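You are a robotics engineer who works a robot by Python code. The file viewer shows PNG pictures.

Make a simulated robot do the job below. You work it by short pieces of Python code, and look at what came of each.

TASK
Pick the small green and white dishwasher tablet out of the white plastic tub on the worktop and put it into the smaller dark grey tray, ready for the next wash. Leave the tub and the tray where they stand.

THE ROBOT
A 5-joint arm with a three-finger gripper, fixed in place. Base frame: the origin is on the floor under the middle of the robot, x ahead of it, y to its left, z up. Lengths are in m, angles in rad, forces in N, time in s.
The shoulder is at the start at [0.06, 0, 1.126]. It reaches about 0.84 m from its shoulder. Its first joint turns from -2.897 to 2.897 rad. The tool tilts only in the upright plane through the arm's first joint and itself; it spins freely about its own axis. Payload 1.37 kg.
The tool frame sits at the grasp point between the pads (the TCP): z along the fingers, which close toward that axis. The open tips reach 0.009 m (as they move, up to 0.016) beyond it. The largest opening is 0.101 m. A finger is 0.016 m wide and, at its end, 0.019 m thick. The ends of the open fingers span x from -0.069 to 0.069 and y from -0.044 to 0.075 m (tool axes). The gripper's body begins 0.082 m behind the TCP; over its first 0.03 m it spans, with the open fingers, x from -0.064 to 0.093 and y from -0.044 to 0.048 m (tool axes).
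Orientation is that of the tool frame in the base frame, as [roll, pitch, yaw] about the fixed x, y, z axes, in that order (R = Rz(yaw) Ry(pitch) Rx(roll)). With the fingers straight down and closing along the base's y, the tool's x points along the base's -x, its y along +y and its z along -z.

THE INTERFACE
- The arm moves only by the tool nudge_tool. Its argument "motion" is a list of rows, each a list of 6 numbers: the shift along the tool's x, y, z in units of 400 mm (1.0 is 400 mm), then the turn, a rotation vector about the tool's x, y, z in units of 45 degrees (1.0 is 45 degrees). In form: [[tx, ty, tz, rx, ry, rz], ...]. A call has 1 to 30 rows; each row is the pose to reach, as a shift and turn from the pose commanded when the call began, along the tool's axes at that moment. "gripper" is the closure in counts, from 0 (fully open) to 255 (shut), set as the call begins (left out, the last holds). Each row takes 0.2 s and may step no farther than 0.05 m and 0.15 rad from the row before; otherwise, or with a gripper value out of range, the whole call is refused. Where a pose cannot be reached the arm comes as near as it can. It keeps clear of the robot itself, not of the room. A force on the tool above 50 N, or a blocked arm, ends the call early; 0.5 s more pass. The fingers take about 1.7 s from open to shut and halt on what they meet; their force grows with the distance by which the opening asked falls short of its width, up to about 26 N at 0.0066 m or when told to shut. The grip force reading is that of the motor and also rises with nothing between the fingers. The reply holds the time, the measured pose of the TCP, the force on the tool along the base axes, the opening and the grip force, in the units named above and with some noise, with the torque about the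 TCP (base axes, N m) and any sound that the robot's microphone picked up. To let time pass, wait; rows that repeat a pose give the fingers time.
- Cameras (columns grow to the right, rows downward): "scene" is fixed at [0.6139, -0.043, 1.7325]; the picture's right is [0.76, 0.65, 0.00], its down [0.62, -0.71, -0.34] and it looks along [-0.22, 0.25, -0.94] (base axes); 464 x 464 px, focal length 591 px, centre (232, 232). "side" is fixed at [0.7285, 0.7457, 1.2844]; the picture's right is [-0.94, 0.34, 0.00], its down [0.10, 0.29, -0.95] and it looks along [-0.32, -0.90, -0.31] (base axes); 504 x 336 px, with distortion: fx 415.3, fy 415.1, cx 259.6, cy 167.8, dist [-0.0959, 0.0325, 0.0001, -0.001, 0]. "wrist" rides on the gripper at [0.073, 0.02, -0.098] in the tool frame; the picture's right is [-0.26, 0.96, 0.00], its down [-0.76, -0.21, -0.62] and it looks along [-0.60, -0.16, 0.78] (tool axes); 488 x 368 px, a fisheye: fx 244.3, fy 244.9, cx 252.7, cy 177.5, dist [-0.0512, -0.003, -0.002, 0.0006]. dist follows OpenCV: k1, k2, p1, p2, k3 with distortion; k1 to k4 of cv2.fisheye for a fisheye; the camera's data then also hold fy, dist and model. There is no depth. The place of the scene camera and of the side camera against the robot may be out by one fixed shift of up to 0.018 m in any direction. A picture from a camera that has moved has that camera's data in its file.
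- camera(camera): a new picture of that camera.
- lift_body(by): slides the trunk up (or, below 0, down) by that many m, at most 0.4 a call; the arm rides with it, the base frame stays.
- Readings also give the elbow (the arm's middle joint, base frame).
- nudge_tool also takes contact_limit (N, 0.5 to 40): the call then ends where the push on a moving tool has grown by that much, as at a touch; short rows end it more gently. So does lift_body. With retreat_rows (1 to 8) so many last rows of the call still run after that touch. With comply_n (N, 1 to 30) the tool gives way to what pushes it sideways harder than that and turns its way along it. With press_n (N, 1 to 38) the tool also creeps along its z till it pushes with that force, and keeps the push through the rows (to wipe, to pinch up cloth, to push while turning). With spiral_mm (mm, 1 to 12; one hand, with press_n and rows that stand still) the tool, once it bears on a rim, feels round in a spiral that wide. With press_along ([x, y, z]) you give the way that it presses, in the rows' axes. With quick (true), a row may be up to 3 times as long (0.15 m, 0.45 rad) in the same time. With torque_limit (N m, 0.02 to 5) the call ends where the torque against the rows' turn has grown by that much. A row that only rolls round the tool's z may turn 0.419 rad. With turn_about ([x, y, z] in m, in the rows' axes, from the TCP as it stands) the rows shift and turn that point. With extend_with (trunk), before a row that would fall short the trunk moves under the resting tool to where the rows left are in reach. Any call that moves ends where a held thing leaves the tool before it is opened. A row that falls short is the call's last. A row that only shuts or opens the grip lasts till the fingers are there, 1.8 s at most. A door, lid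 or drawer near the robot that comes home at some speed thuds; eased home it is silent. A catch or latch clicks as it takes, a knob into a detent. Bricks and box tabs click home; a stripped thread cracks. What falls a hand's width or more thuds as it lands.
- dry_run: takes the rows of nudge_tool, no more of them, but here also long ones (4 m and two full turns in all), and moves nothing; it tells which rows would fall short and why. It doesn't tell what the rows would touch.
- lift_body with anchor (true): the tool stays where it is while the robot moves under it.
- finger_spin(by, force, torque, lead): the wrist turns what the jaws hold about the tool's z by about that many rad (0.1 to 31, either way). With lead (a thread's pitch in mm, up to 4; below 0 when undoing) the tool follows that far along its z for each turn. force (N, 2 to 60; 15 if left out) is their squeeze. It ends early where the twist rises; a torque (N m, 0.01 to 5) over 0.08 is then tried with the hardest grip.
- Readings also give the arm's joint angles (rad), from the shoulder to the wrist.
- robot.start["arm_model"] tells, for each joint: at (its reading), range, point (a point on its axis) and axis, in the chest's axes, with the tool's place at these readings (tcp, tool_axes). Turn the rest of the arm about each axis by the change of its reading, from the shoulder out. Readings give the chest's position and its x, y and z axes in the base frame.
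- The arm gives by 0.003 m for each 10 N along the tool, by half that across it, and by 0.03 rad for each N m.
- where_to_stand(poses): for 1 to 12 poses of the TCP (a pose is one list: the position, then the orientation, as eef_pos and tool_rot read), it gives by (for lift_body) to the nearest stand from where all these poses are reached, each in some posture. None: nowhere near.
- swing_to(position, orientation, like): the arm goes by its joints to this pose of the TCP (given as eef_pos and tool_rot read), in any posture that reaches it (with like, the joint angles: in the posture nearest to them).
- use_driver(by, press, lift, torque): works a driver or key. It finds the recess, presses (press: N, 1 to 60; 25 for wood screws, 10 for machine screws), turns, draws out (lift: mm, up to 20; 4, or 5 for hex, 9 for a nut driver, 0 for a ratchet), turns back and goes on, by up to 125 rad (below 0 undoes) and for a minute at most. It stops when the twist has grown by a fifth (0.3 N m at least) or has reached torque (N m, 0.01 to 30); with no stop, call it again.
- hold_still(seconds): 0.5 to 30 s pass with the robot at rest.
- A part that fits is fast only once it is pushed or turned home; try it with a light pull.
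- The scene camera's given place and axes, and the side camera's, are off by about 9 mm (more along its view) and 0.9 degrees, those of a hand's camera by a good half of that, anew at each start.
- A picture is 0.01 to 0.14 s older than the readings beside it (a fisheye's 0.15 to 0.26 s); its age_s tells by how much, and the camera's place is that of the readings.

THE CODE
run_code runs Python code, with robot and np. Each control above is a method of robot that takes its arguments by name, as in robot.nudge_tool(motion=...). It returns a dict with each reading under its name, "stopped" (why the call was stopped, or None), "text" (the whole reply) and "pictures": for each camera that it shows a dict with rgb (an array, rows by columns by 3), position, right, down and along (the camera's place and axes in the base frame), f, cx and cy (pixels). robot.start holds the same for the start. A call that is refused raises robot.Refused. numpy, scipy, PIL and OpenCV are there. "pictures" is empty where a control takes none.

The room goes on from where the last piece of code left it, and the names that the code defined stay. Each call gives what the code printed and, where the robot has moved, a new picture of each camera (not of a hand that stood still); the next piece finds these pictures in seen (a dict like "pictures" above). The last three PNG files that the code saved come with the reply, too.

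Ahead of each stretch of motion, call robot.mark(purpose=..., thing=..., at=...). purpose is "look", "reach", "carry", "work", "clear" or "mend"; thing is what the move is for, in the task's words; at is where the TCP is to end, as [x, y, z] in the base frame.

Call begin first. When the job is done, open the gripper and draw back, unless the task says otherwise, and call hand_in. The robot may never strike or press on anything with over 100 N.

Request:
begin()

```text
The code runs in /workdir/runs/start0.
clock: 0.0
eef_pos: [0.356, 0.2499, 1.2302]
tool_rot: [-3.139, -0.002, -3.14]
wrist_force: [0.1, 0.3, -0.2]
wrist_torque: [-0.02, 0.0, 0.0]
grip_width: 0.0985
grasp_force: 0.1
joint angles: [-0.696, 0.265, 0.0, 1.351, 0.0, 1.524, 0.696]
elbow: [0.1524, 0.0791, 1.4431]
trunk travel left (down, up): [-0.525, 0.065]
chest position: [-0.0005, 0.0009, 1.1265]
chest axes: [[1.0, 0.0, 0.0004], [0.0, 1.0, -0.0013], [-0.0004, 0.0013, 1.0]]
at 0 s; pictures: scene, wrist, side
```

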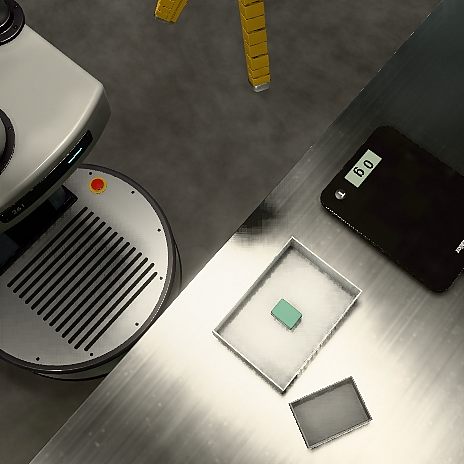

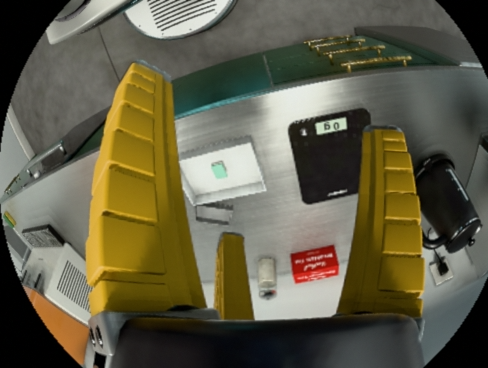

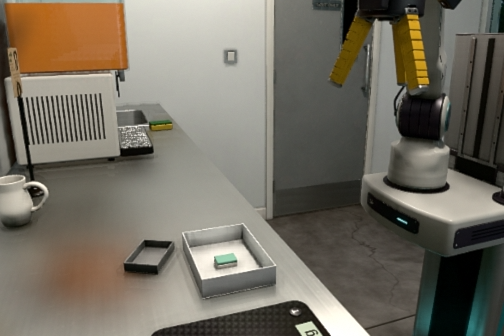

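```python
import cv2, json
from PIL import Image
s=robot.start
print({k:v for k,v in s.items() if k!='pictures'})
for k,p in s['pictures'].items():
    print(k,{a:b for a,b in p.items() if a!='rgb'})
def crop(p,box,sc,name):
    im=Image.fromarray(p['rgb']).crop(box)
    im=im.resize((im.width*sc,im.height*sc),Image.BICUBIC); im.save(name)
crop(s['pictures']['scene'],(200,220,400,460),5,'a.png')
crop(s['pictures']['side'],(110,210,290,310),6,'b.png')
crop(s['pictures']['wrist'],(160,120,300,240),7,'c.png')
```

```text
{'stopped': None, 'text': 'clock: 0.0\neef_pos: [0.356, 0.2499, 1.2302]\ntool_rot: [-3.139, -0.002, -3.14]\nwrist_force: [0.1, 0.3, -0.2]\nwrist_torque: [-0.02, 0.0, 0.0]\ngrip_width: 0.0985\ngrasp_force: 0.1\njoint angles: [-0.696, 0.265, 0.0, 1.351, 0.0, 1.524, 0.696]\nelbow: [0.1524, 0.0791, 1.4431]\ntrunk travel left (down, up): [-0.525, 0.065]\nchest position: [-0.0005, 0.0009, 1.1265]\nchest axes: [[1.0, 0.0, 0.0004], [0.0, 1.0, -0.0013], [-0.0004, 0.0013, 1.0]]', 'clock': 0.0, 'eef_pos': [0.356, 0.2499, 1.2302], 'tool_rot': [-3.139, -0.002, -3.14], 'wrist_force': [0.1, 0.3, -0.2], 'wrist_torque': [-0.02, 0.0, 0.0], 'grip_width': 0.0985, 'grasp_force': 0.1, 'joint angles': [-0.696, 0.265, 0.0, 1.351, 0.0, 1.524, 0.696], 'elbow': [0.1524, 0.0791, 1.4431], 'trunk travel left (down, up)': [-0.525, 0.065], 'chest position': [-0.0005, 0.0009, 1.1265], 'chest axes': [[1.0, 0.0, 0.0004], [0.0, 1.0, -0.0013], [-0.0004, 0.0013, 1.0]], 'arm_model': {'at': [-0.69691, 0.26564, 0.0, 1.35176, 0.0, 1.52402, 0.69708], 'range': [[-2.86234, 2.86234], [-1.46608, 2.05949], [0.0, 0.0], [0.03491, 2.56563], [0.0, 0.0], [-2.00713, 2.00713], [-3.00197, 3.00197]], 'point': [[0.0604, -0.0013, -0.1563], [0.0604, -0.0015, 0.0001], [0.0809, 0.0155, 0.0978], [0.1545, 0.0767, 0.3168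], [0.2202, 0.1317, 0.3479], [0.3574, 0.2465, 0.3397], [0.3573, 0.2466, 0.2697]], 'axis': [[-0.0004, 0.0013, -1.0], [-0.6419, 0.7668, 0.0012], [0.0, 0.0, 0.0], [-0.6419, 0.7668, 0.0012], [0.0, 0.0, 0.0], [-0.6419, 0.7668, 0.0012], [-0.0002, 0.0015, -1.0]], 'slides': [False, False, False, False, False, False, False], 'tcp': [0.3573, 0.2469, 0.1048], 'tool_axes': [[-1.0, 0.0, 0.0002], [0.0, 1.0, 0.0015], [-0.0002, 0.0015, -1.0]]}}
scene {'position': array([ 0.6139, -0.043 ,  1.7325]), 'right': array([0.7559, 0.6547, 0.    ]), 'down': array([ 0.6168, -0.7121, -0.3353]), 'along': array([-0.2195,  0.2534, -0.9421]), 'f': 590.9, 'cx': 232.0, 'cy': 232.0, 'age_s': 0.093}
wrist {'position': array([0.2849, 0.2701, 1.3282]), 'right': array([ 0.2633,  0.9648, -0.0012]), 'down': array([ 0.7562, -0.2055,  0.6211]), 'along': array([ 0.5989, -0.1645, -0.7837]), 'f': 244.3, 'cx': 252.7, 'cy': 177.5, 'fy': 244.9, 'dist': array([-0.0512, -0.003 , -0.002 ,  0.0006]), 'model': 'fisheye', 'age_s': 0.183}
side {'position': array([0.7285, 0.7457, 1.2844]), 'right': array([-0.941 ,  0.3385,  0.    ]), 'down': array([ 0.1037,  0.2884, -0.9519]), 'along': array([-0.3222, -0.8957, -0.3064]), 'f': 415.3, 'cx': 259.6, 'cy': 167.8, 'fy': 415.1, 'dist': array([-0.0959,  0.0325,  0.0001, -0.001 ,  0.    ]), 'model': 'radial', 'age_s': 0.114}
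at 0 s; pictures: a.png, b.png, c.png
```

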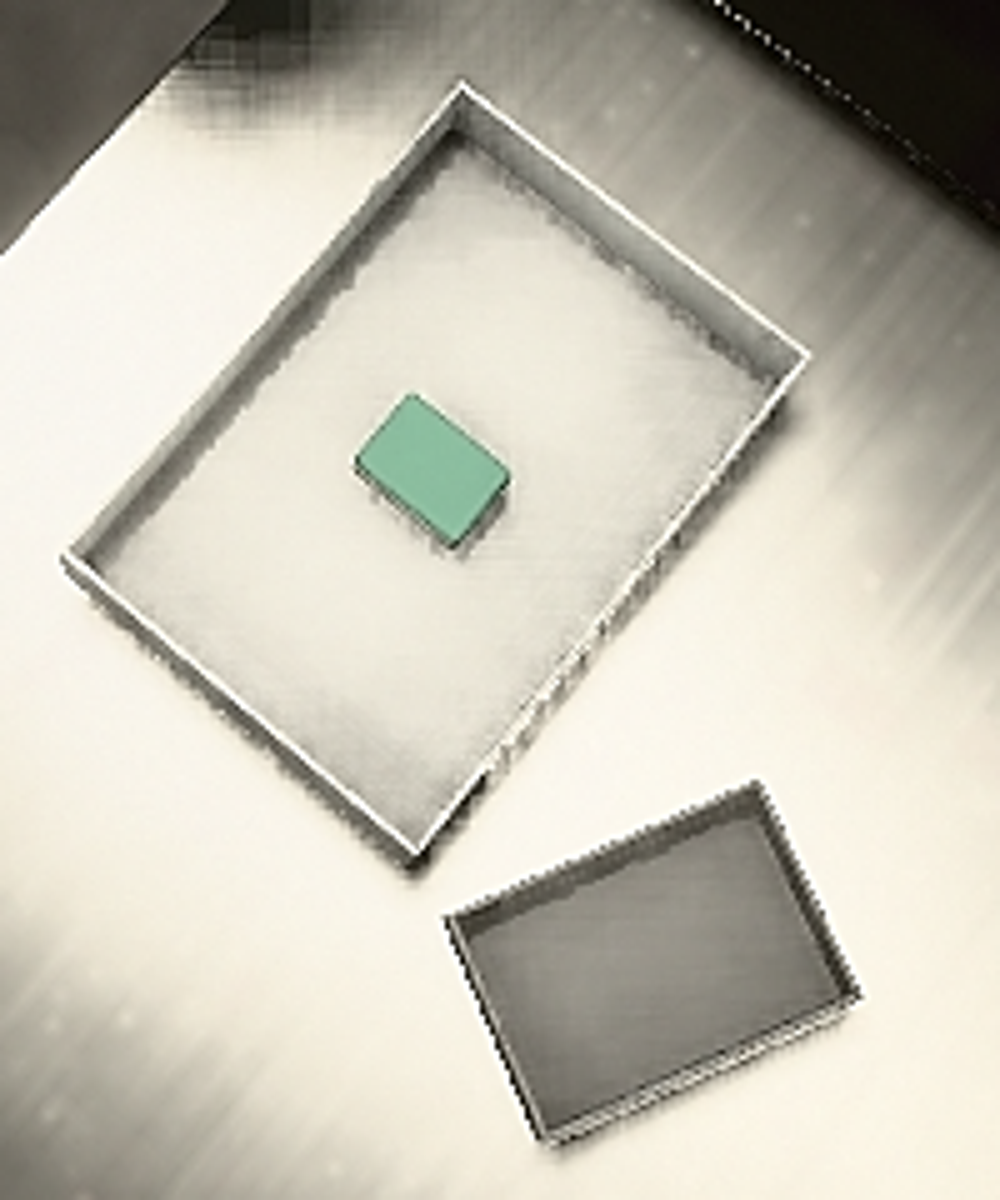

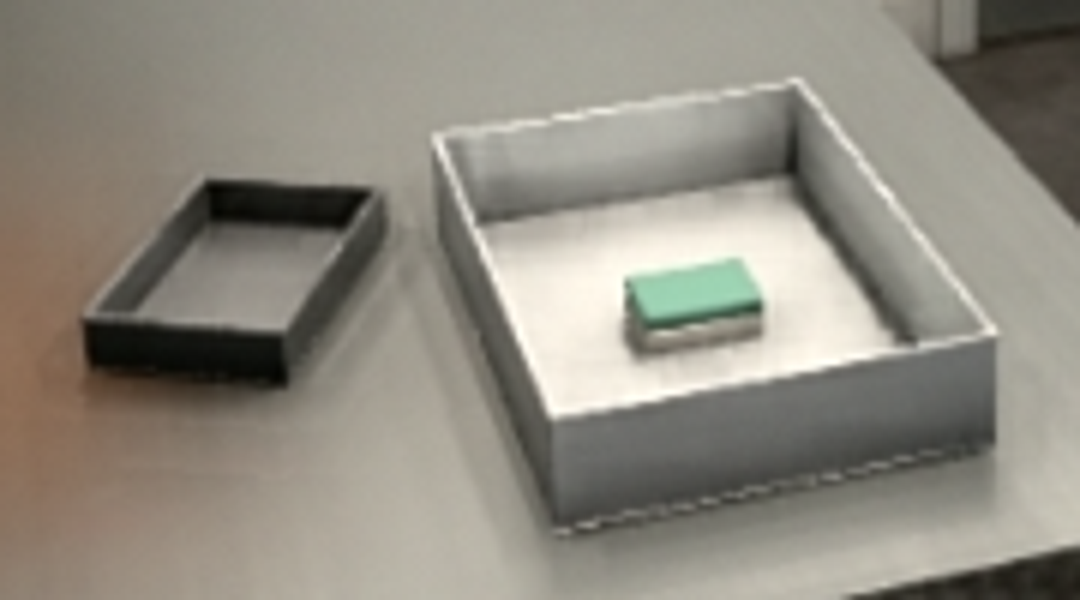

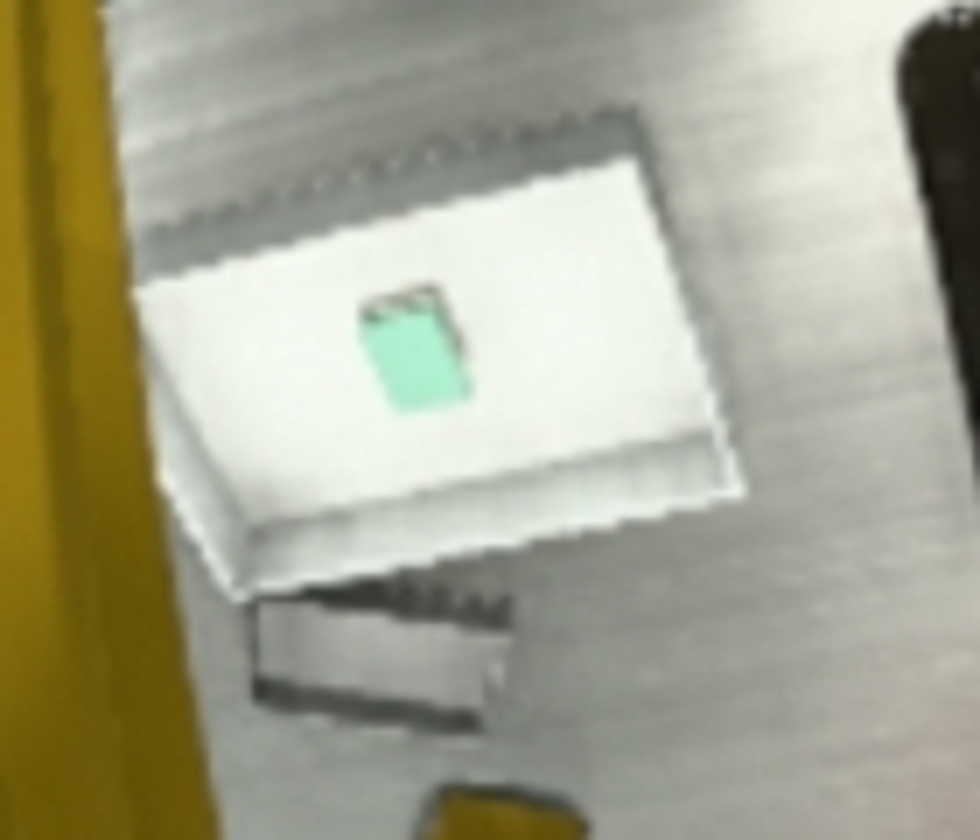

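```python
from scipy.spatial.transform import Rotation as Rot
def ray(p,u,v):
    fx=p['f']; fy=p.get('fy',fx)
    K=np.array([[fx,0,p['cx']],[0,fy,p['cy']],[0,0,1.]])
    pt=np.array([[[u,v]]],float)
    m=p.get('model')
    if m=='fisheye': x,y=cv2.fisheye.undistortPoints(pt,K,np.array(p['dist'],float))[0,0]
    elif m=='radial': x,y=cv2.undistortPoints(pt,K,np.array(p['dist'],float))[0,0]
    else: x,y=(u-p['cx'])/fx,(v-p['cy'])/fy
    d=x*np.array(p['right'])+y*np.array(p['down'])+np.array(p['along'])
    return np.array(p['position']),d/np.linalg.norm(d)
def proj(p,X):
    X=np.atleast_2d(X)-p['position']
    c=np.stack([X@p['right'],X@p['down'],X@p['along']],1)
    fx=p['f']; fy=p.get('fy',fx)
    K=np.array([[fx,0,p['cx']],[0,fy,p['cy']],[0,0,1.]])
    m=p.get('model')
    if m=='fisheye': return cv2.fisheye.projectPoints(c[None],np.zeros(3),np.zeros(3),K,np.array(p['dist'],float))[0][0]
    return cv2.projectPoints(c,np.zeros(3),np.zeros(3),K,np.array(p.get('dist',np.zeros(5)),float))[0][:,0]
def tri(rs):
    A=np.zeros((3,3));b=np.zeros(3)
    for o,d in rs:
        M=np.eye(3)-np.outer(d,d);A+=M;b+=M@o
    X=np.linalg.solve(A,b)
    return X,[round(np.linalg.norm(np.cross(X-o,d)),4) for o,d in rs]
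def onz(r,z):
    o,d=r; return o+d*(z-o[2])/d[2]
P=s['pictures']
sc=lambda x,y:ray(P['scene'],200+x/5,220+y/5)
sd=lambda x,y:ray(P['side'],110+x/6,210+y/6)
wr=lambda x,y:ray(P['wrist'],160+x/7,120+y/7)
pts={'tub_nearL':((462,85),(995,330),(635,160)),
'tub_farL':((808,354),(553,418),(745,495)),
'tub_farR':((416,853),(435,137),(238,600)),
'tub_nearR':((63,558),(797,80),None),
'tab_nL':((413,393),(763,298),(440,305)),
'tab_fL':((511,473),(643,320),(473,400)),
'tab_fR':((452,543),(625,277),(400,413)),
'tab_nR':((354,461),(740,258),(360,325)),
'tray_nL':((758,782),(285,330),None),
'tray_fL':((860,995),(84,318),None),
'tray_fR':((543,1143),(205,180),(253,700)),
'tray_nR':((446,917),(383,188),None)}
np.set_printoptions(precision=4,suppress=True)
T={}
for k,(a,b,c) in pts.items():
    X,e=tri([sc(*a),sd(*b)]);T[k]=X
    print(k,X,e, (tri([sc(*a),sd(*b),wr(*c)]),tri([sc(*a),wr(*c)])) if c else '')
for x,y in[(556,530),(995,445),(88,365),(286,383)]:
    pass
for k,b in [('tub_farL',(556,530)),('tub_nearL',(995,445)),('tray_fL',(88,365)),('tray_nL',(286,383)),('tab_fL',(645,350)),('tab_nL',(762,332))]:
    o,d=sd(*b); t=((T[k]-o)[:2]@d[:2])/(d[:2]@d[:2]); print(k,'bottom',o+t*d)
```

```text
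tub_nearL [0.5052 0.2182 0.9412] [np.float64(0.0062), np.float64(0.0062)] ((array([0.5037, 0.2129, 0.9402]), [np.float64(0.0084), np.float64(0.0065), np.float64(0.0065)]), (array([0.4983, 0.2122, 0.953 ]), [np.float64(0.0047), np.float64(0.0047)]))
tub_farL [0.6248 0.2208 0.941 ] [np.float64(0.0047), np.float64(0.0047)] ((array([0.6239, 0.2147, 0.9403]), [np.float64(0.0078), np.float64(0.0054), np.float64(0.0073)]), (array([0.6175, 0.2133, 0.9514]), [np.float64(0.0052), np.float64(0.0052)]))
tub_farR [0.6259 0.0484 0.9359] [np.float64(0.0031), np.float64(0.0031)] ((array([0.6253, 0.0436, 0.9381]), [np.float64(0.0056), np.float64(0.0051), np.float64(0.0071)]), (array([0.6204, 0.0445, 0.9492]), [np.float64(0.0036), np.float64(0.0036)]))
tub_nearR [0.5064 0.0452 0.9355] [np.float64(0.0046), np.float64(0.0046)] 
tab_nL [0.5482 0.1461 0.9189] [np.float64(0.0051), np.float64(0.0051)] ((array([0.547 , 0.141 , 0.9189]), [np.float64(0.0072), np.float64(0.0058), np.float64(0.0064)]), (array([0.5417, 0.1413, 0.9305]), [np.float64(0.004), np.float64(0.004)]))
tab_fL [0.5833 0.1465 0.9189] [np.float64(0.0053), np.float64(0.0053)] ((array([0.5823, 0.1405, 0.9192]), [np.float64(0.0079), np.float64(0.0063), np.float64(0.0077)]), (array([0.576 , 0.1405, 0.9325]), [np.float64(0.0047), np.float64(0.0047)]))
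tab_fR [0.5827 0.1208 0.9184] [np.float64(0.0047), np.float64(0.0047)] ((array([0.5817, 0.1157, 0.9188]), [np.float64(0.0069), np.float64(0.0057), np.float64(0.0066)]), (array([0.5761, 0.1161, 0.9301]), [np.float64(0.004), np.float64(0.004)]))
tab_nR [0.5477 0.1206 0.9181] [np.float64(0.0049), np.float64(0.0049)] ((array([0.5467, 0.1156, 0.9187]), [np.float64(0.0069), np.float64(0.0058), np.float64(0.0066)]), (array([0.5416, 0.1162, 0.9308]), [np.float64(0.0037), np.float64(0.0037)]))
tray_nL [0.6827 0.1245 0.9219] [np.float64(0.0021), np.float64(0.0021)] 
tray_fL [0.7357 0.0987 0.921 ] [np.float64(0.002), np.float64(0.002)] 
tray_fR [0.6957 0.016  0.9166] [np.float64(0.0017), np.float64(0.0017)] ((array([0.6949, 0.012 , 0.9174]), [np.float64(0.0042), np.float64(0.0033), np.float64(0.0055)]), (array([0.691 , 0.0128, 0.9244]), [np.float64(0.0035), np.float64(0.0035)]))
tray_nR [0.6424 0.043  0.9183] [np.float64(0.003), np.float64(0.003)] 
tub_farL bottom [0.6303 0.2198 0.908 ]
tub_nearL bottom [0.5103 0.2161 0.904 ]
tray_fL bottom [0.7383 0.0988 0.9063]
tray_nL bottom [0.686  0.1243 0.9053]
tab_fL bottom [0.5882 0.1454 0.9086]
tab_nL bottom [0.5535 0.1445 0.9069]
at 0 s; pictures: none, as the robot has not moved
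```

```python
crop(P['side'],(320,0,450,100),8,'a.png')
crop(P['scene'],(140,0,290,105),7,'b.png')
crop(P['wrist'],(80,40,440,330),3,'c.png')
def Rm(rpy): return Rot.from_euler('xyz',rpy)
def pose_R(pos,yaw_y_deg,tilt_deg):
    # tool y heading (deg) when vertical, then tilt outward in the arm's plane
    R0=Rot.from_euler('z',yaw_y_deg-90,degrees=True)*Rot.from_matrix(np.diag([-1.,1,-1]))
    az=np.arctan2(pos[1]+0.0005,pos[0]-0.06)
    ax=np.array([np.sin(az),-np.cos(az),0])
    return Rot.from_rotvec(ax*np.radians(tilt_deg))*R0
cmdp=np.array(s['eef_pos']);cmdR=Rm(s['tool_rot'])
def row(p,R,p0=None,R0=None):
    p0=cmdp if p0 is None else p0; R0=cmdR if R0 is None else R0
    return list(R0.inv().apply(np.array(p)-p0)/0.4)+list((R0.inv()*R).as_rotvec()/(np.pi/4))
for p,yw,t in [((0.565,0.128,0.93),90,0),((0.689,0.07,0.93),-26,0),((0.689,0.07,0.93),-26,8),((0.689,0.07,0.93),-26,12),((0.689,0.07,0.99),-26,12)]:
    R=pose_R(p,yw,t)
    print(p,yw,t,R.apply([0,0,1]),robot.dry_run(motion=[row(p,R)])['text'])
```

```text
(0.565, 0.128, 0.93) 90 0 [ 0.  0. -1.] every row is in reach
(0.689, 0.07, 0.93) -26 0 [ 0.  0. -1.] would fall short: row 1 (row 1: the arm is stretched; short by 0.047 m and 0.192 rad; no clear posture reaches the last pose from here; with extend_with the robot looks for a place from which the rows are in reach)
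(0.689, 0.07, 0.93) -26 8 [ 0.1383  0.0155 -0.9903] every row is in reach
(0.689, 0.07, 0.93) -26 12 [ 0.2066  0.0232 -0.9781] every row is in reach
(0.689, 0.07, 0.99) -26 12 [ 0.2066  0.0232 -0.9781] every row is in reach
at 0 s; pictures: scene, wrist, side, a.png, b.png, c.png
```

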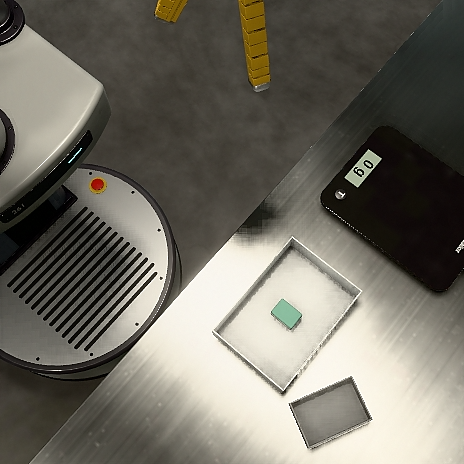

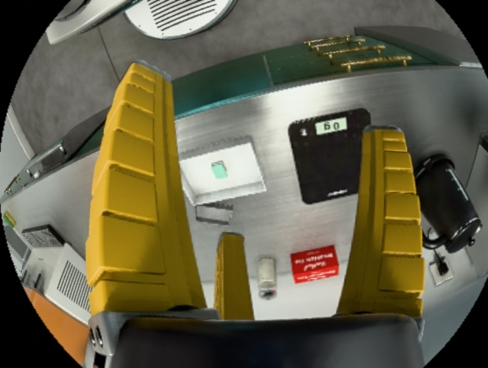

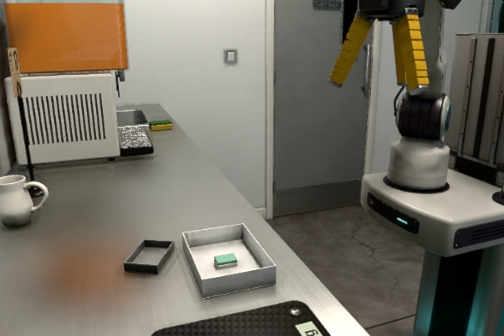

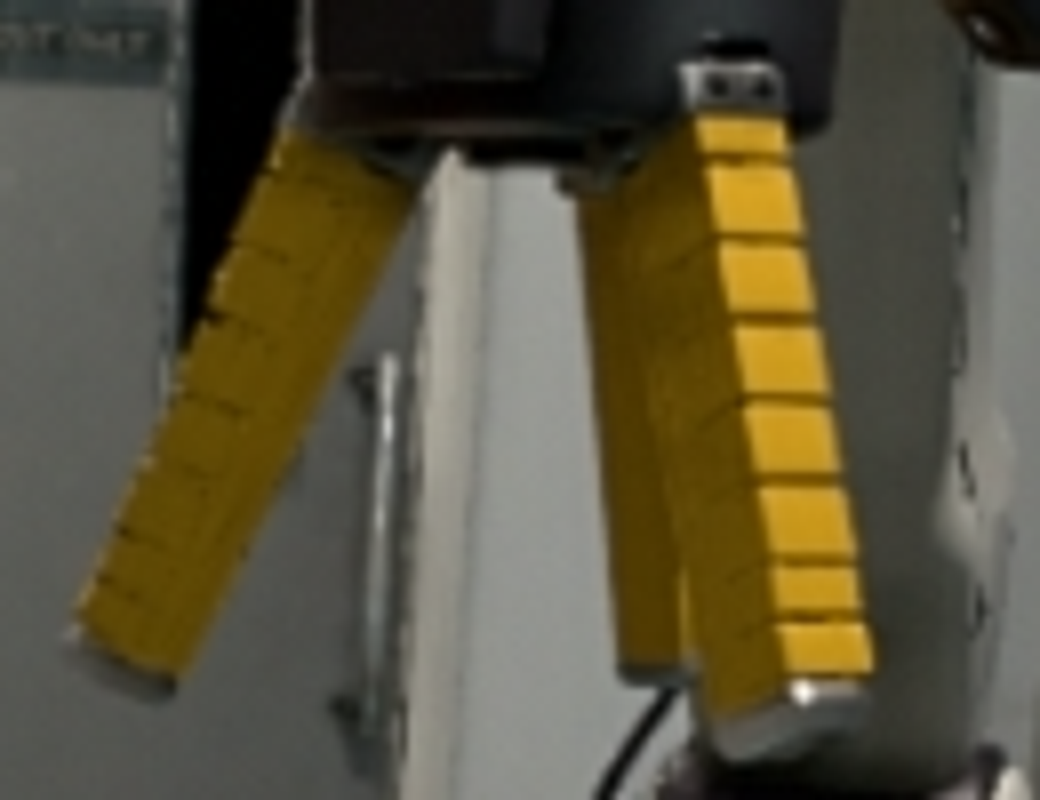

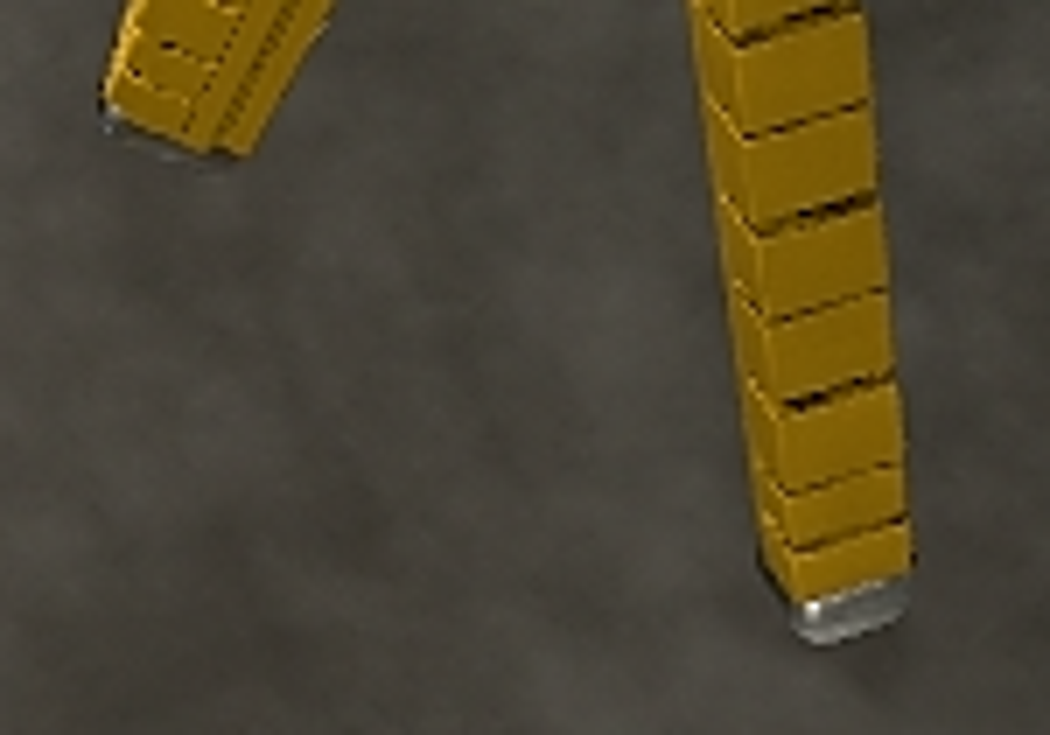

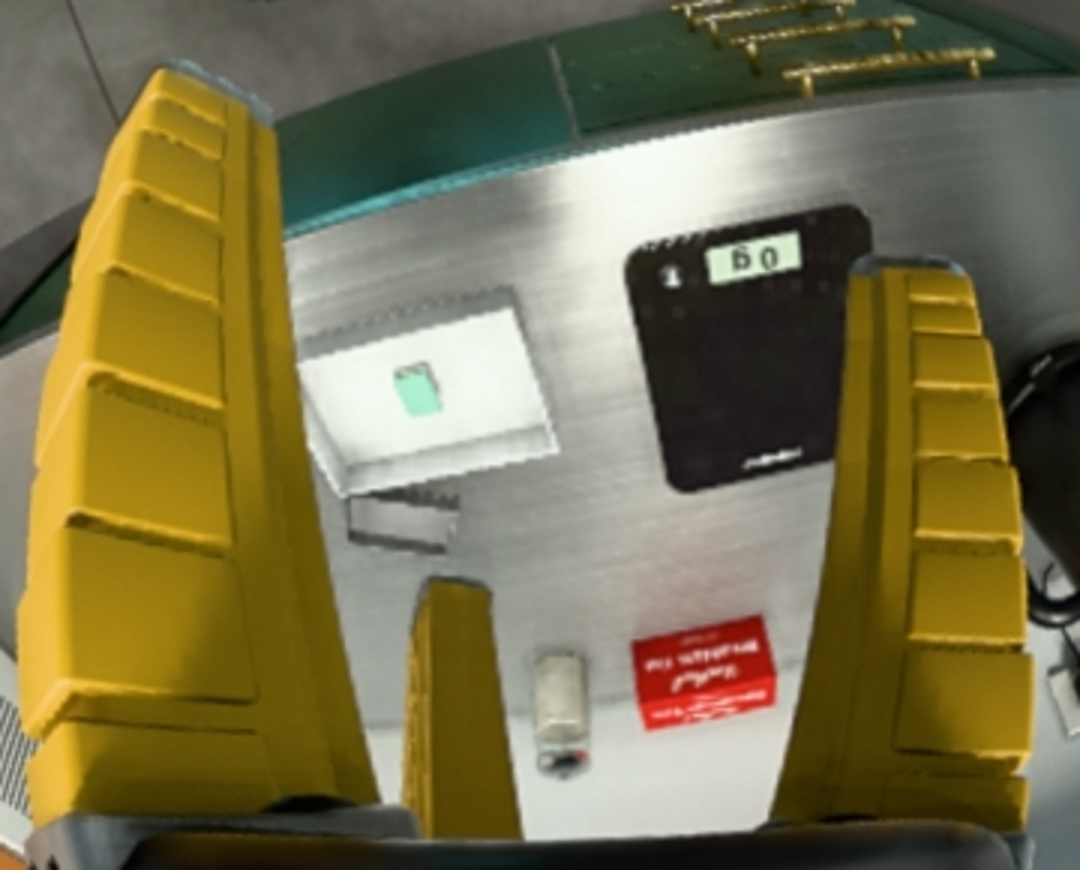

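```python
from scipy.spatial.transform import Slerp
def ease(n):
    t=np.arange(1,n+1)/n
    return 0.5-0.5*np.cos(np.pi*t)
def bez(ps,t):
    ps=[np.array(p,float) for p in ps]
    while len(ps)>1: ps=[a*(1-t)+b*t for a,b in zip(ps,ps[1:])]
    return ps[0]
def check(rows):
    r=np.vstack([np.zeros(6),rows])
    dp=np.linalg.norm(np.diff(r[:,:3],axis=0),axis=1)*0.4
    Rs=Rot.from_rotvec(r[:,3:]*np.pi/4)
    da=(Rs[:-1].inv()*Rs[1:]).magnitude()
    return dp.max(),da.max()
log=[]
def go(poses,**kw):
    global cmdp,cmdR
    rows=[[float(x) for x in row(p,R)] for p,R in poses]
    r=robot.nudge_tool(motion=rows,**kw)
    if r['stopped'] is None: cmdp,cmdR=np.array(poses[-1][0]),poses[-1][1]
    else: cmdp,cmdR=np.array(r['eef_pos']),Rm(r['tool_rot'])
    log.append(r); print(r['text']); return r
p1=np.array([0.562,0.123,1.0]);R1=pose_R(p1,90,0)
sl=Slerp([0,1],Rot.concatenate([cmdR,R1]))
poses=[(bez([cmdp,p1+[0,0,0.10],p1],t),sl(t)) for t in ease(13)]
print(check([row(*q) for q in poses]))
robot.mark(purpose='reach',thing='green and white dishwasher tablet',at=[float(x) for x in p1])
r1=go(poses,gripper=100)
```

```text
(np.float64(0.045858100161932876), np.float64(0.00043903575909083874))
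clock: 3.7
eef_pos: [0.5638, 0.1215, 1.0007]
tool_rot: [-3.141, -0.002, -3.14]
wrist_force: [0.5, 0.3, 0.1]
wrist_torque: [-0.03, 0.0, -0.02]
grip_width: 0.0604
grasp_force: 2.7
joint angles: [-0.234, 0.813, 0.0, 1.262, 0.0, 1.066, 0.234]
elbow: [0.3228, 0.0644, 1.3331]
joints allow a turn about the tool's z of: [2.618, -3.142]
trunk travel left (down, up): [-0.525, 0.065]
chest position: [0.0008, 0.0015, 1.1265]
chest axes: [[1.0, 0.0, -0.0003], [0.0, 1.0, -0.001], [0.0003, 0.001, 1.0]]
at 4 s; pictures: scene, wrist, side
```

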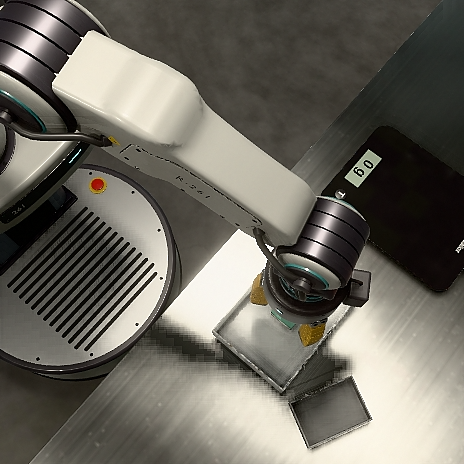

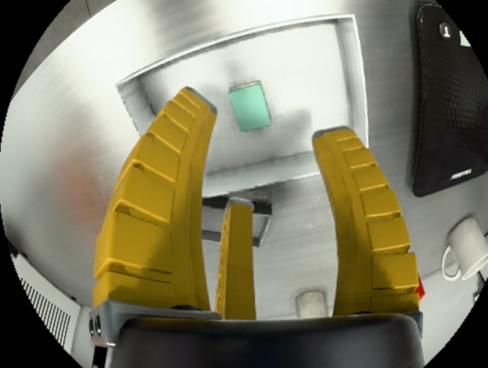

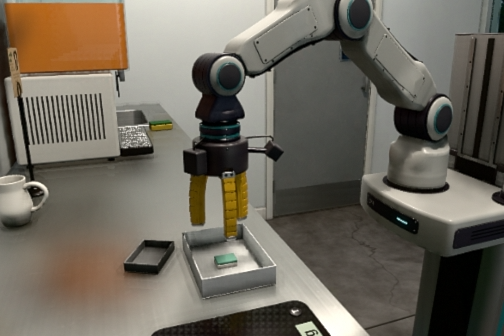

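```python
P1={k:dict(v) for k,v in seen.items()}
print({a:b for a,b in P1['wrist'].items() if a!='rgb'})
crop(P1['wrist'],(100,0,390,260),4,'a.png')
crop(P1['wrist'],(170,70,350,150),7,'b.png')
crop(P1['side'],(170,160,290,305),8,'c.png')
```

```text
{'position': array([0.492 , 0.1413, 1.0982]), 'right': array([ 0.2649,  0.9643, -0.0002]), 'down': array([ 0.7563, -0.2077,  0.6203]), 'along': array([ 0.5981, -0.1645, -0.7844]), 'f': 244.3, 'cx': 252.7, 'cy': 177.5, 'fy': 244.9, 'dist': array([-0.0512, -0.003 , -0.002 ,  0.0006]), 'model': 'fisheye', 'age_s': 0.181}
at 4 s; pictures: a.png, b.png, c.png
```

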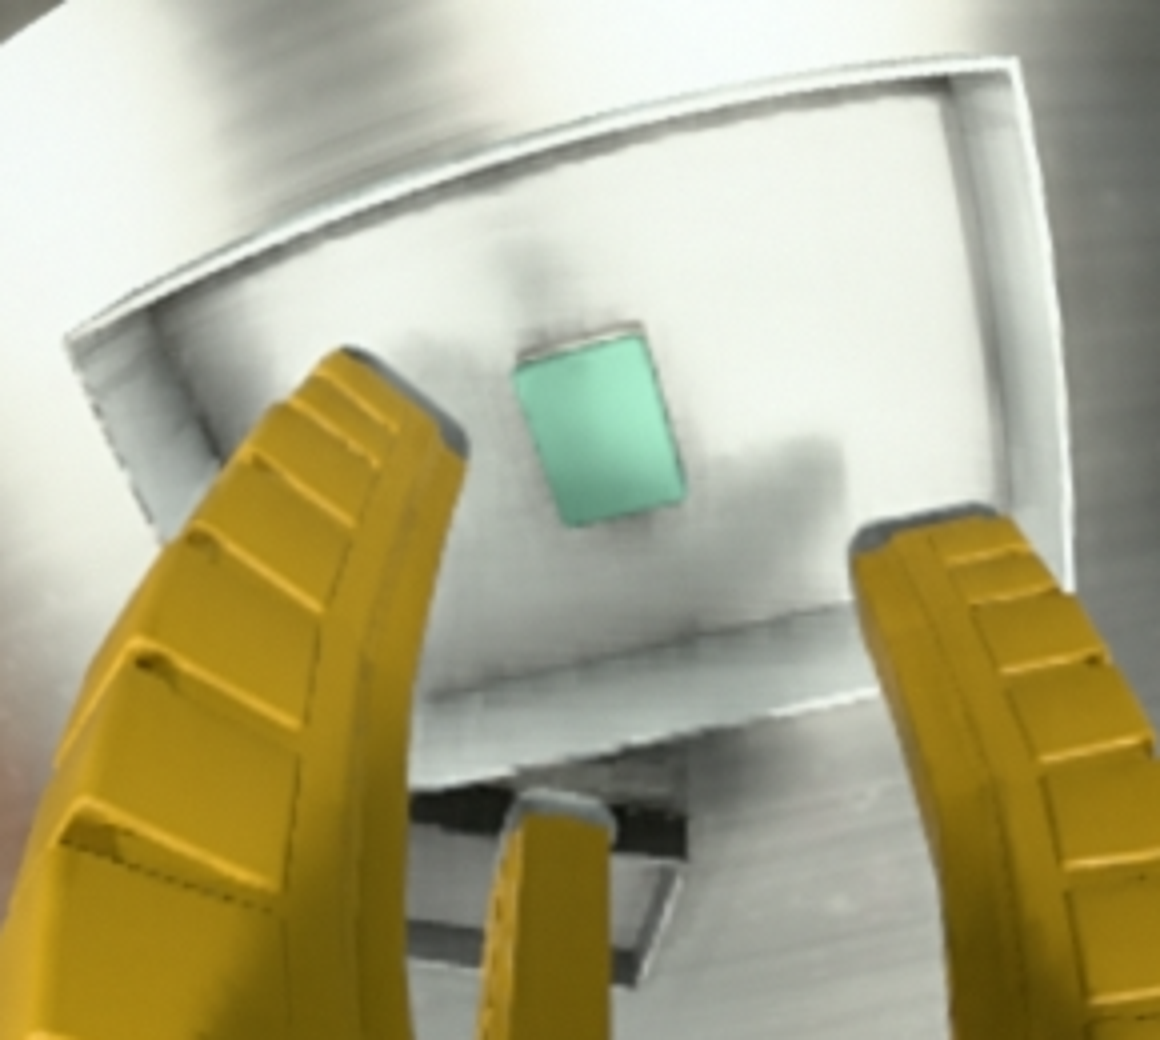

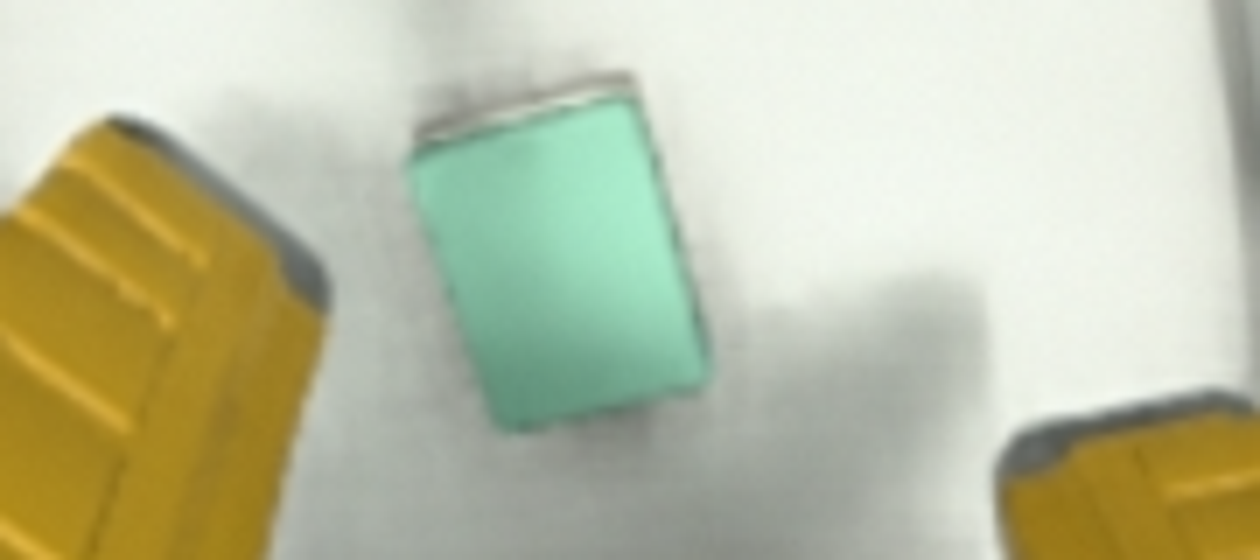

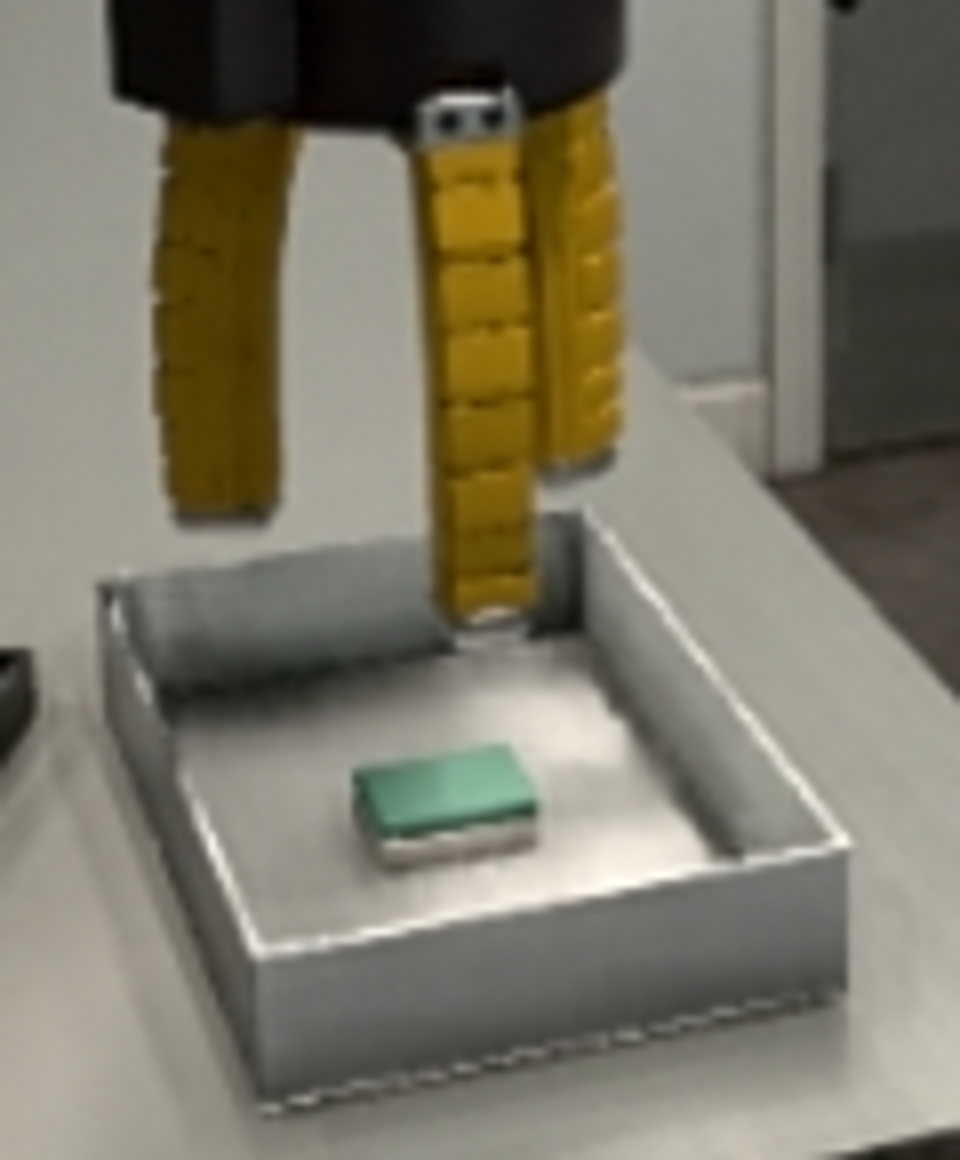

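```python
from scipy.optimize import least_squares
names={};x0=[];sig=[]
def add(n,v,sg):
    v=np.atleast_1d(v).astype(float); names[n]=slice(len(x0),len(x0)+len(v)); x0.extend(v); sig.extend(np.broadcast_to(sg,v.shape))
add('scene',np.zeros(6),[.009]*3+[.012]*3);add('side',np.zeros(6),[.009]*3+[.012]*3);add('wrist',np.zeros(6),[.003]*3+[.007]*3)
add('z0',0.91,1)
add('tub',[0.565,0.13,0,0.12,0.172,0.035],1)
add('tab',[0.565,0.13,0,0.035,0.026,0.014],1)
add('tray',[0.689,0.07,np.radians(-26),0.059,0.092,0.015],1)
add('f0',[0.052,0.007,0.072,0.0],[.003,.004,.003,.004]); add('f1',[0.030,0.012,0.049,0.012],[.002,.003,.002,.003])
add('fw',[0.008,0.006],[.0007,.0015])
views={}
def addview(n,pics,r):
    for k,p in pics.items(): views[k+n]=(k,p,np.array(r['eef_pos']),Rm(r['tool_rot']))
addview('0',P,s);addview('1',P1,r1)
def cam(x,vn):
    k,p,tp,tR=views[vn]; d=x[names[k]]; q=dict(p)
    if k=='wrist': dp=tR.apply(d[:3]);dR=Rot.from_rotvec(tR.apply(d[3:]))
    else: dp=d[:3];dR=Rot.from_rotvec(d[3:])
    q['position']=p['position']+dp
    for a in('right','down','along'): q[a]=dR.apply(p[a])
    return q
def corner(x,o,c,top=1):
    cx,cy,yw,a,b,h=x[names[o]]; sx=1 if c[0]=='f' else -1; sy=1 if c[1]=='L' else -1
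    v=Rot.from_euler('z',yw).apply([sx*a/2,sy*b/2,0])
    z=x[names['z0']][0]+(h if top==1 else (0 if top==0 else top))
    return np.array([cx+v[0],cy+v[1],z])
FA={'A':-30,'B':90,'C':210}
def fing(x,vn,fn,f,io,side):
    k,p,tp,tR=views[vn]; a=np.radians(FA[f]);e=np.array([np.cos(a),np.sin(a),0]);t=np.array([-np.sin(a),np.cos(a),0])
    ri,zi,ro,zo=x[names[fn]];wo,wi=x[names['fw']]
    v=e*ri+t*wi*side+[0,0,zi] if io=='i' else e*ro+t*wo*side+[0,0,zo]
    return tp+tR.apply(v)
obs=[]
def O(vn,org,scl,xy,what,w=0.6): obs.append((vn,np.array(org)+np.array(xy)/scl,what,w))
for k,(a,b,c) in pts.items():
    o,cn=k.split('_'); cn={'nearL':'nL','nearR':'nR','farL':'fL','farR':'fR'}.get(cn,cn)
    O('scene0',(200,220),5,a,('c',o,cn,1));O('side0',(110,210),6,b,('c',o,cn,1))
    if c: O('wrist0',(160,120),7,c,('c',o,cn,1),0.8)
for o,cn,b,z in[('tub','fL',(556,530),0),('tub','nL',(995,445),0),('tray','fL',(88,367),0),('tray','nL',(286,383),0),('tab','fL',(645,350),.002),('tab','nL',(762,332),.002)]:
    O('side0',(110,210),6,b,('c',o,cn,z))
O('wrist0',(160,120),7,(635,103),('c','tub','nL',0),1)
for xy,wh in[((66,340),('c','tub','nR',1)),((1018,58),('c','tub','nL',1)),((637,987),('c','tray','fL',1)),((688,858),('c','tray','nL',1))]: O('wrist1',(100,0),4,xy,wh,0.8)
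for xy,wh in[((405,160),('c','tab','nR',1)),((637,93),('c','tab','nL',1)),((714,385),('c','tab','fL',1)),((502,438),('c','tab','fR',1)),((633,70),('c','tab','nL',.002)),((415,128),('c','tab','nR',.002))]: O('wrist1',(170,70),7,xy,wh,0.6)
# finger features (end of the yellow part)
O('wrist1',(100,0),4,(340,349),('f','f1','A','o',1),1.5);O('wrist1',(100,0),4,(467,462),('f','f1','A','i',1),1.5)
O('wrist1',(100,0),4,(1008,515),('f','f1','B','o',-1),1.5);O('wrist1',(100,0),4,(856,557),('f','f1','B','i',-1),1.5)
O('wrist1',(100,0),4,(524,813),('f','f1','C','i',1),1.5);O('wrist1',(100,0),4,(608,826),('f','f1','C','i',-1),1.5)
O('wrist0',(80,40),3,(160,68),('f','f0','A','o',1),1.5);O('wrist0',(80,40),3,(275,128),('f','f0','A','i',1),1.5)
O('wrist0',(80,40),3,(968,277),('f','f0','B','o',-1),1.5);O('wrist0',(80,40),3,(850,277),('f','f0','B','i',-1),1.5)
O('wrist0',(80,40),3,(430,581),('f','f0','C','i',1),1.5);O('wrist0',(80,40),3,(490,592),('f','f0','C','i',-1),1.5)
O('side1',(170,160),8,(455,618),('f','f1','B','o',1),1);O('side1',(170,160),8,(535,608),('f','f1','B','o',-1),1)
O('side1',(170,160),8,(172,512),('f','f1','C','o',-1),1)
O('side0',(320,0),8,(785,678),('f','f0','B','o',1),1);O('side0',(320,0),8,(873,673),('f','f0','B','o',-1),1)
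O('side0',(320,0),8,(74,620),('f','f0','C','o',-1),1)
O('scene0',(140,0),7,(795,602),('f','f0','C','o',1),1.5);O('scene0',(140,0),7,(914,568),('f','f0','C','o',-1),1.5)
O('scene0',(140,0),7,(105,100),('f','f0','A','o',-1),1.5)
def pt(x,vn,wh): return corner(x,*wh[1:]) if wh[0]=='c' else fing(x,vn,*wh[1:])
def res(x):
    cs={vn:cam(x,vn) for vn in set(o[0] for o in obs)}
    r=[(proj(cs[vn],pt(x,vn,wh))[0]-uv)/w for vn,uv,wh,w in obs]
    return np.concatenate(r+[(x-np.array(x0))/np.array(sig)])
def fit(show=True):
    so=least_squares(res,np.array(x0),loss='soft_l1',x_scale=0.01)
    sd_=np.sqrt(np.diag(np.linalg.inv(so.jac.T@so.jac)))
    for n,sl in names.items(): print(n,so.x[sl],'+-',sd_[sl])
    rr=res(so.x)
    for i,o in enumerate(obs):
        e=rr[2*i:2*i+2]*o[3]
        if show and np.linalg.norm(e)>1.3: print(o[0],o[2],e)
    return so.x
X=fit()
```

```text
scene [-0.005  -0.0042 -0.0158 -0.0093 -0.0017 -0.0098] +- [0.0051 0.0049 0.003  0.0059 0.0061 0.0048]
side [-0.0085 -0.0044 -0.0015 -0.0123  0.0024  0.0006] +- [0.0039 0.0024 0.0036 0.0046 0.0041 0.0054]
wrist [-0.0003 -0.001   0.0029  0.0051  0.0007  0.0037] +- [0.0006 0.0004 0.0019 0.0034 0.0025 0.0029]
z0 [0.9082] +- [0.0021]
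tub [0.5602 0.1193 0.0052 0.1186 0.1694 0.0333] +- [0.0006 0.0006 0.0044 0.0007 0.001  0.0008]
tab [ 0.5601  0.1188 -0.0028  0.035   0.0251  0.0136] +- [0.0006 0.0004 0.0093 0.0004 0.0004 0.0007]
tray [ 0.6824  0.0557 -0.4683  0.0589  0.0893  0.0148] +- [0.001  0.0008 0.0075 0.0007 0.0008 0.0009]
f0 [ 0.0584  0.0062  0.0777 -0.0027] +- [0.0008 0.0019 0.0007 0.0019]
f1 [0.0323 0.0112 0.053  0.0113] +- [0.0006 0.0018 0.0007 0.0018]
fw [0.008  0.0067] +- [0.0004 0.0004]
at 4 s; pictures: none, as the robot has not moved
```

```python
off=np.array(r1['eef_pos'])-cmdp
pg=np.array([0.560,0.1133,0.9292])
p2=pg-off
poses=[(bez([cmdp,p2+[0,0,0.04],p2+[0,0,0.01],p2],t),R1) for t in ease(7)]
print(check([row(*q) for q in poses]))
robot.mark(purpose='reach',thing='green and white dishwasher tablet',at=[float(x) for x in pg])
r2=go(poses,gripper=122)
```

```text
(np.float64(0.017680194639018217), np.float64(2.5959625265138047e-19))
clock: 5.4
eef_pos: [0.5603, 0.1138, 0.928]
tool_rot: [-3.139, -0.002, -3.14]
wrist_force: [0.0, 0.1, -0.7]
wrist_torque: [0.0, 0.02, 0.0]
grip_width: 0.0515
grasp_force: 2.6
joint angles: [-0.222, 0.906, 0.0, 1.361, 0.0, 0.873, 0.222]
elbow: [0.3419, 0.0632, 1.3067]
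joints allow a turn about the tool's z of: [2.793, -3.142]
trunk travel left (down, up): [-0.525, 0.065]
chest position: [0.0009, 0.0015, 1.1265]
chest axes: [[1.0, 0.0, -0.0003], [0.0, 1.0, -0.001], [0.0003, 0.001, 1.0]]
at 5 s; pictures: scene, wrist, side
```

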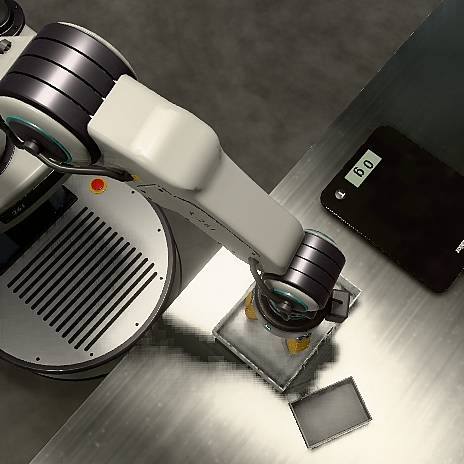

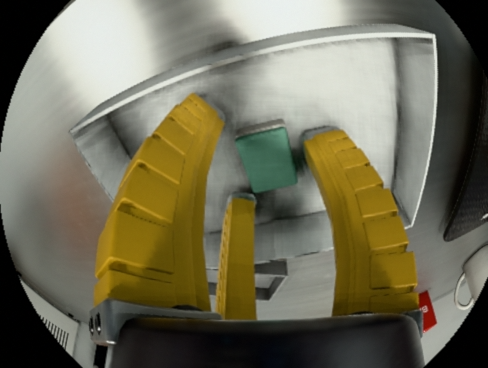

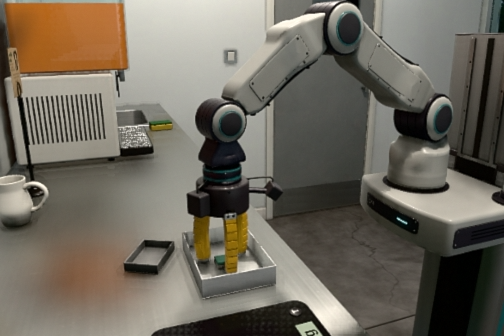

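```python
P2={k:dict(v) for k,v in seen.items()}
crop(P2['wrist'],(170,70,370,230),6,'a.png')
crop(P2['side'],(185,215,265,290),12,'c.png')
```

```text
at 5 s; pictures: a.png, c.png
```

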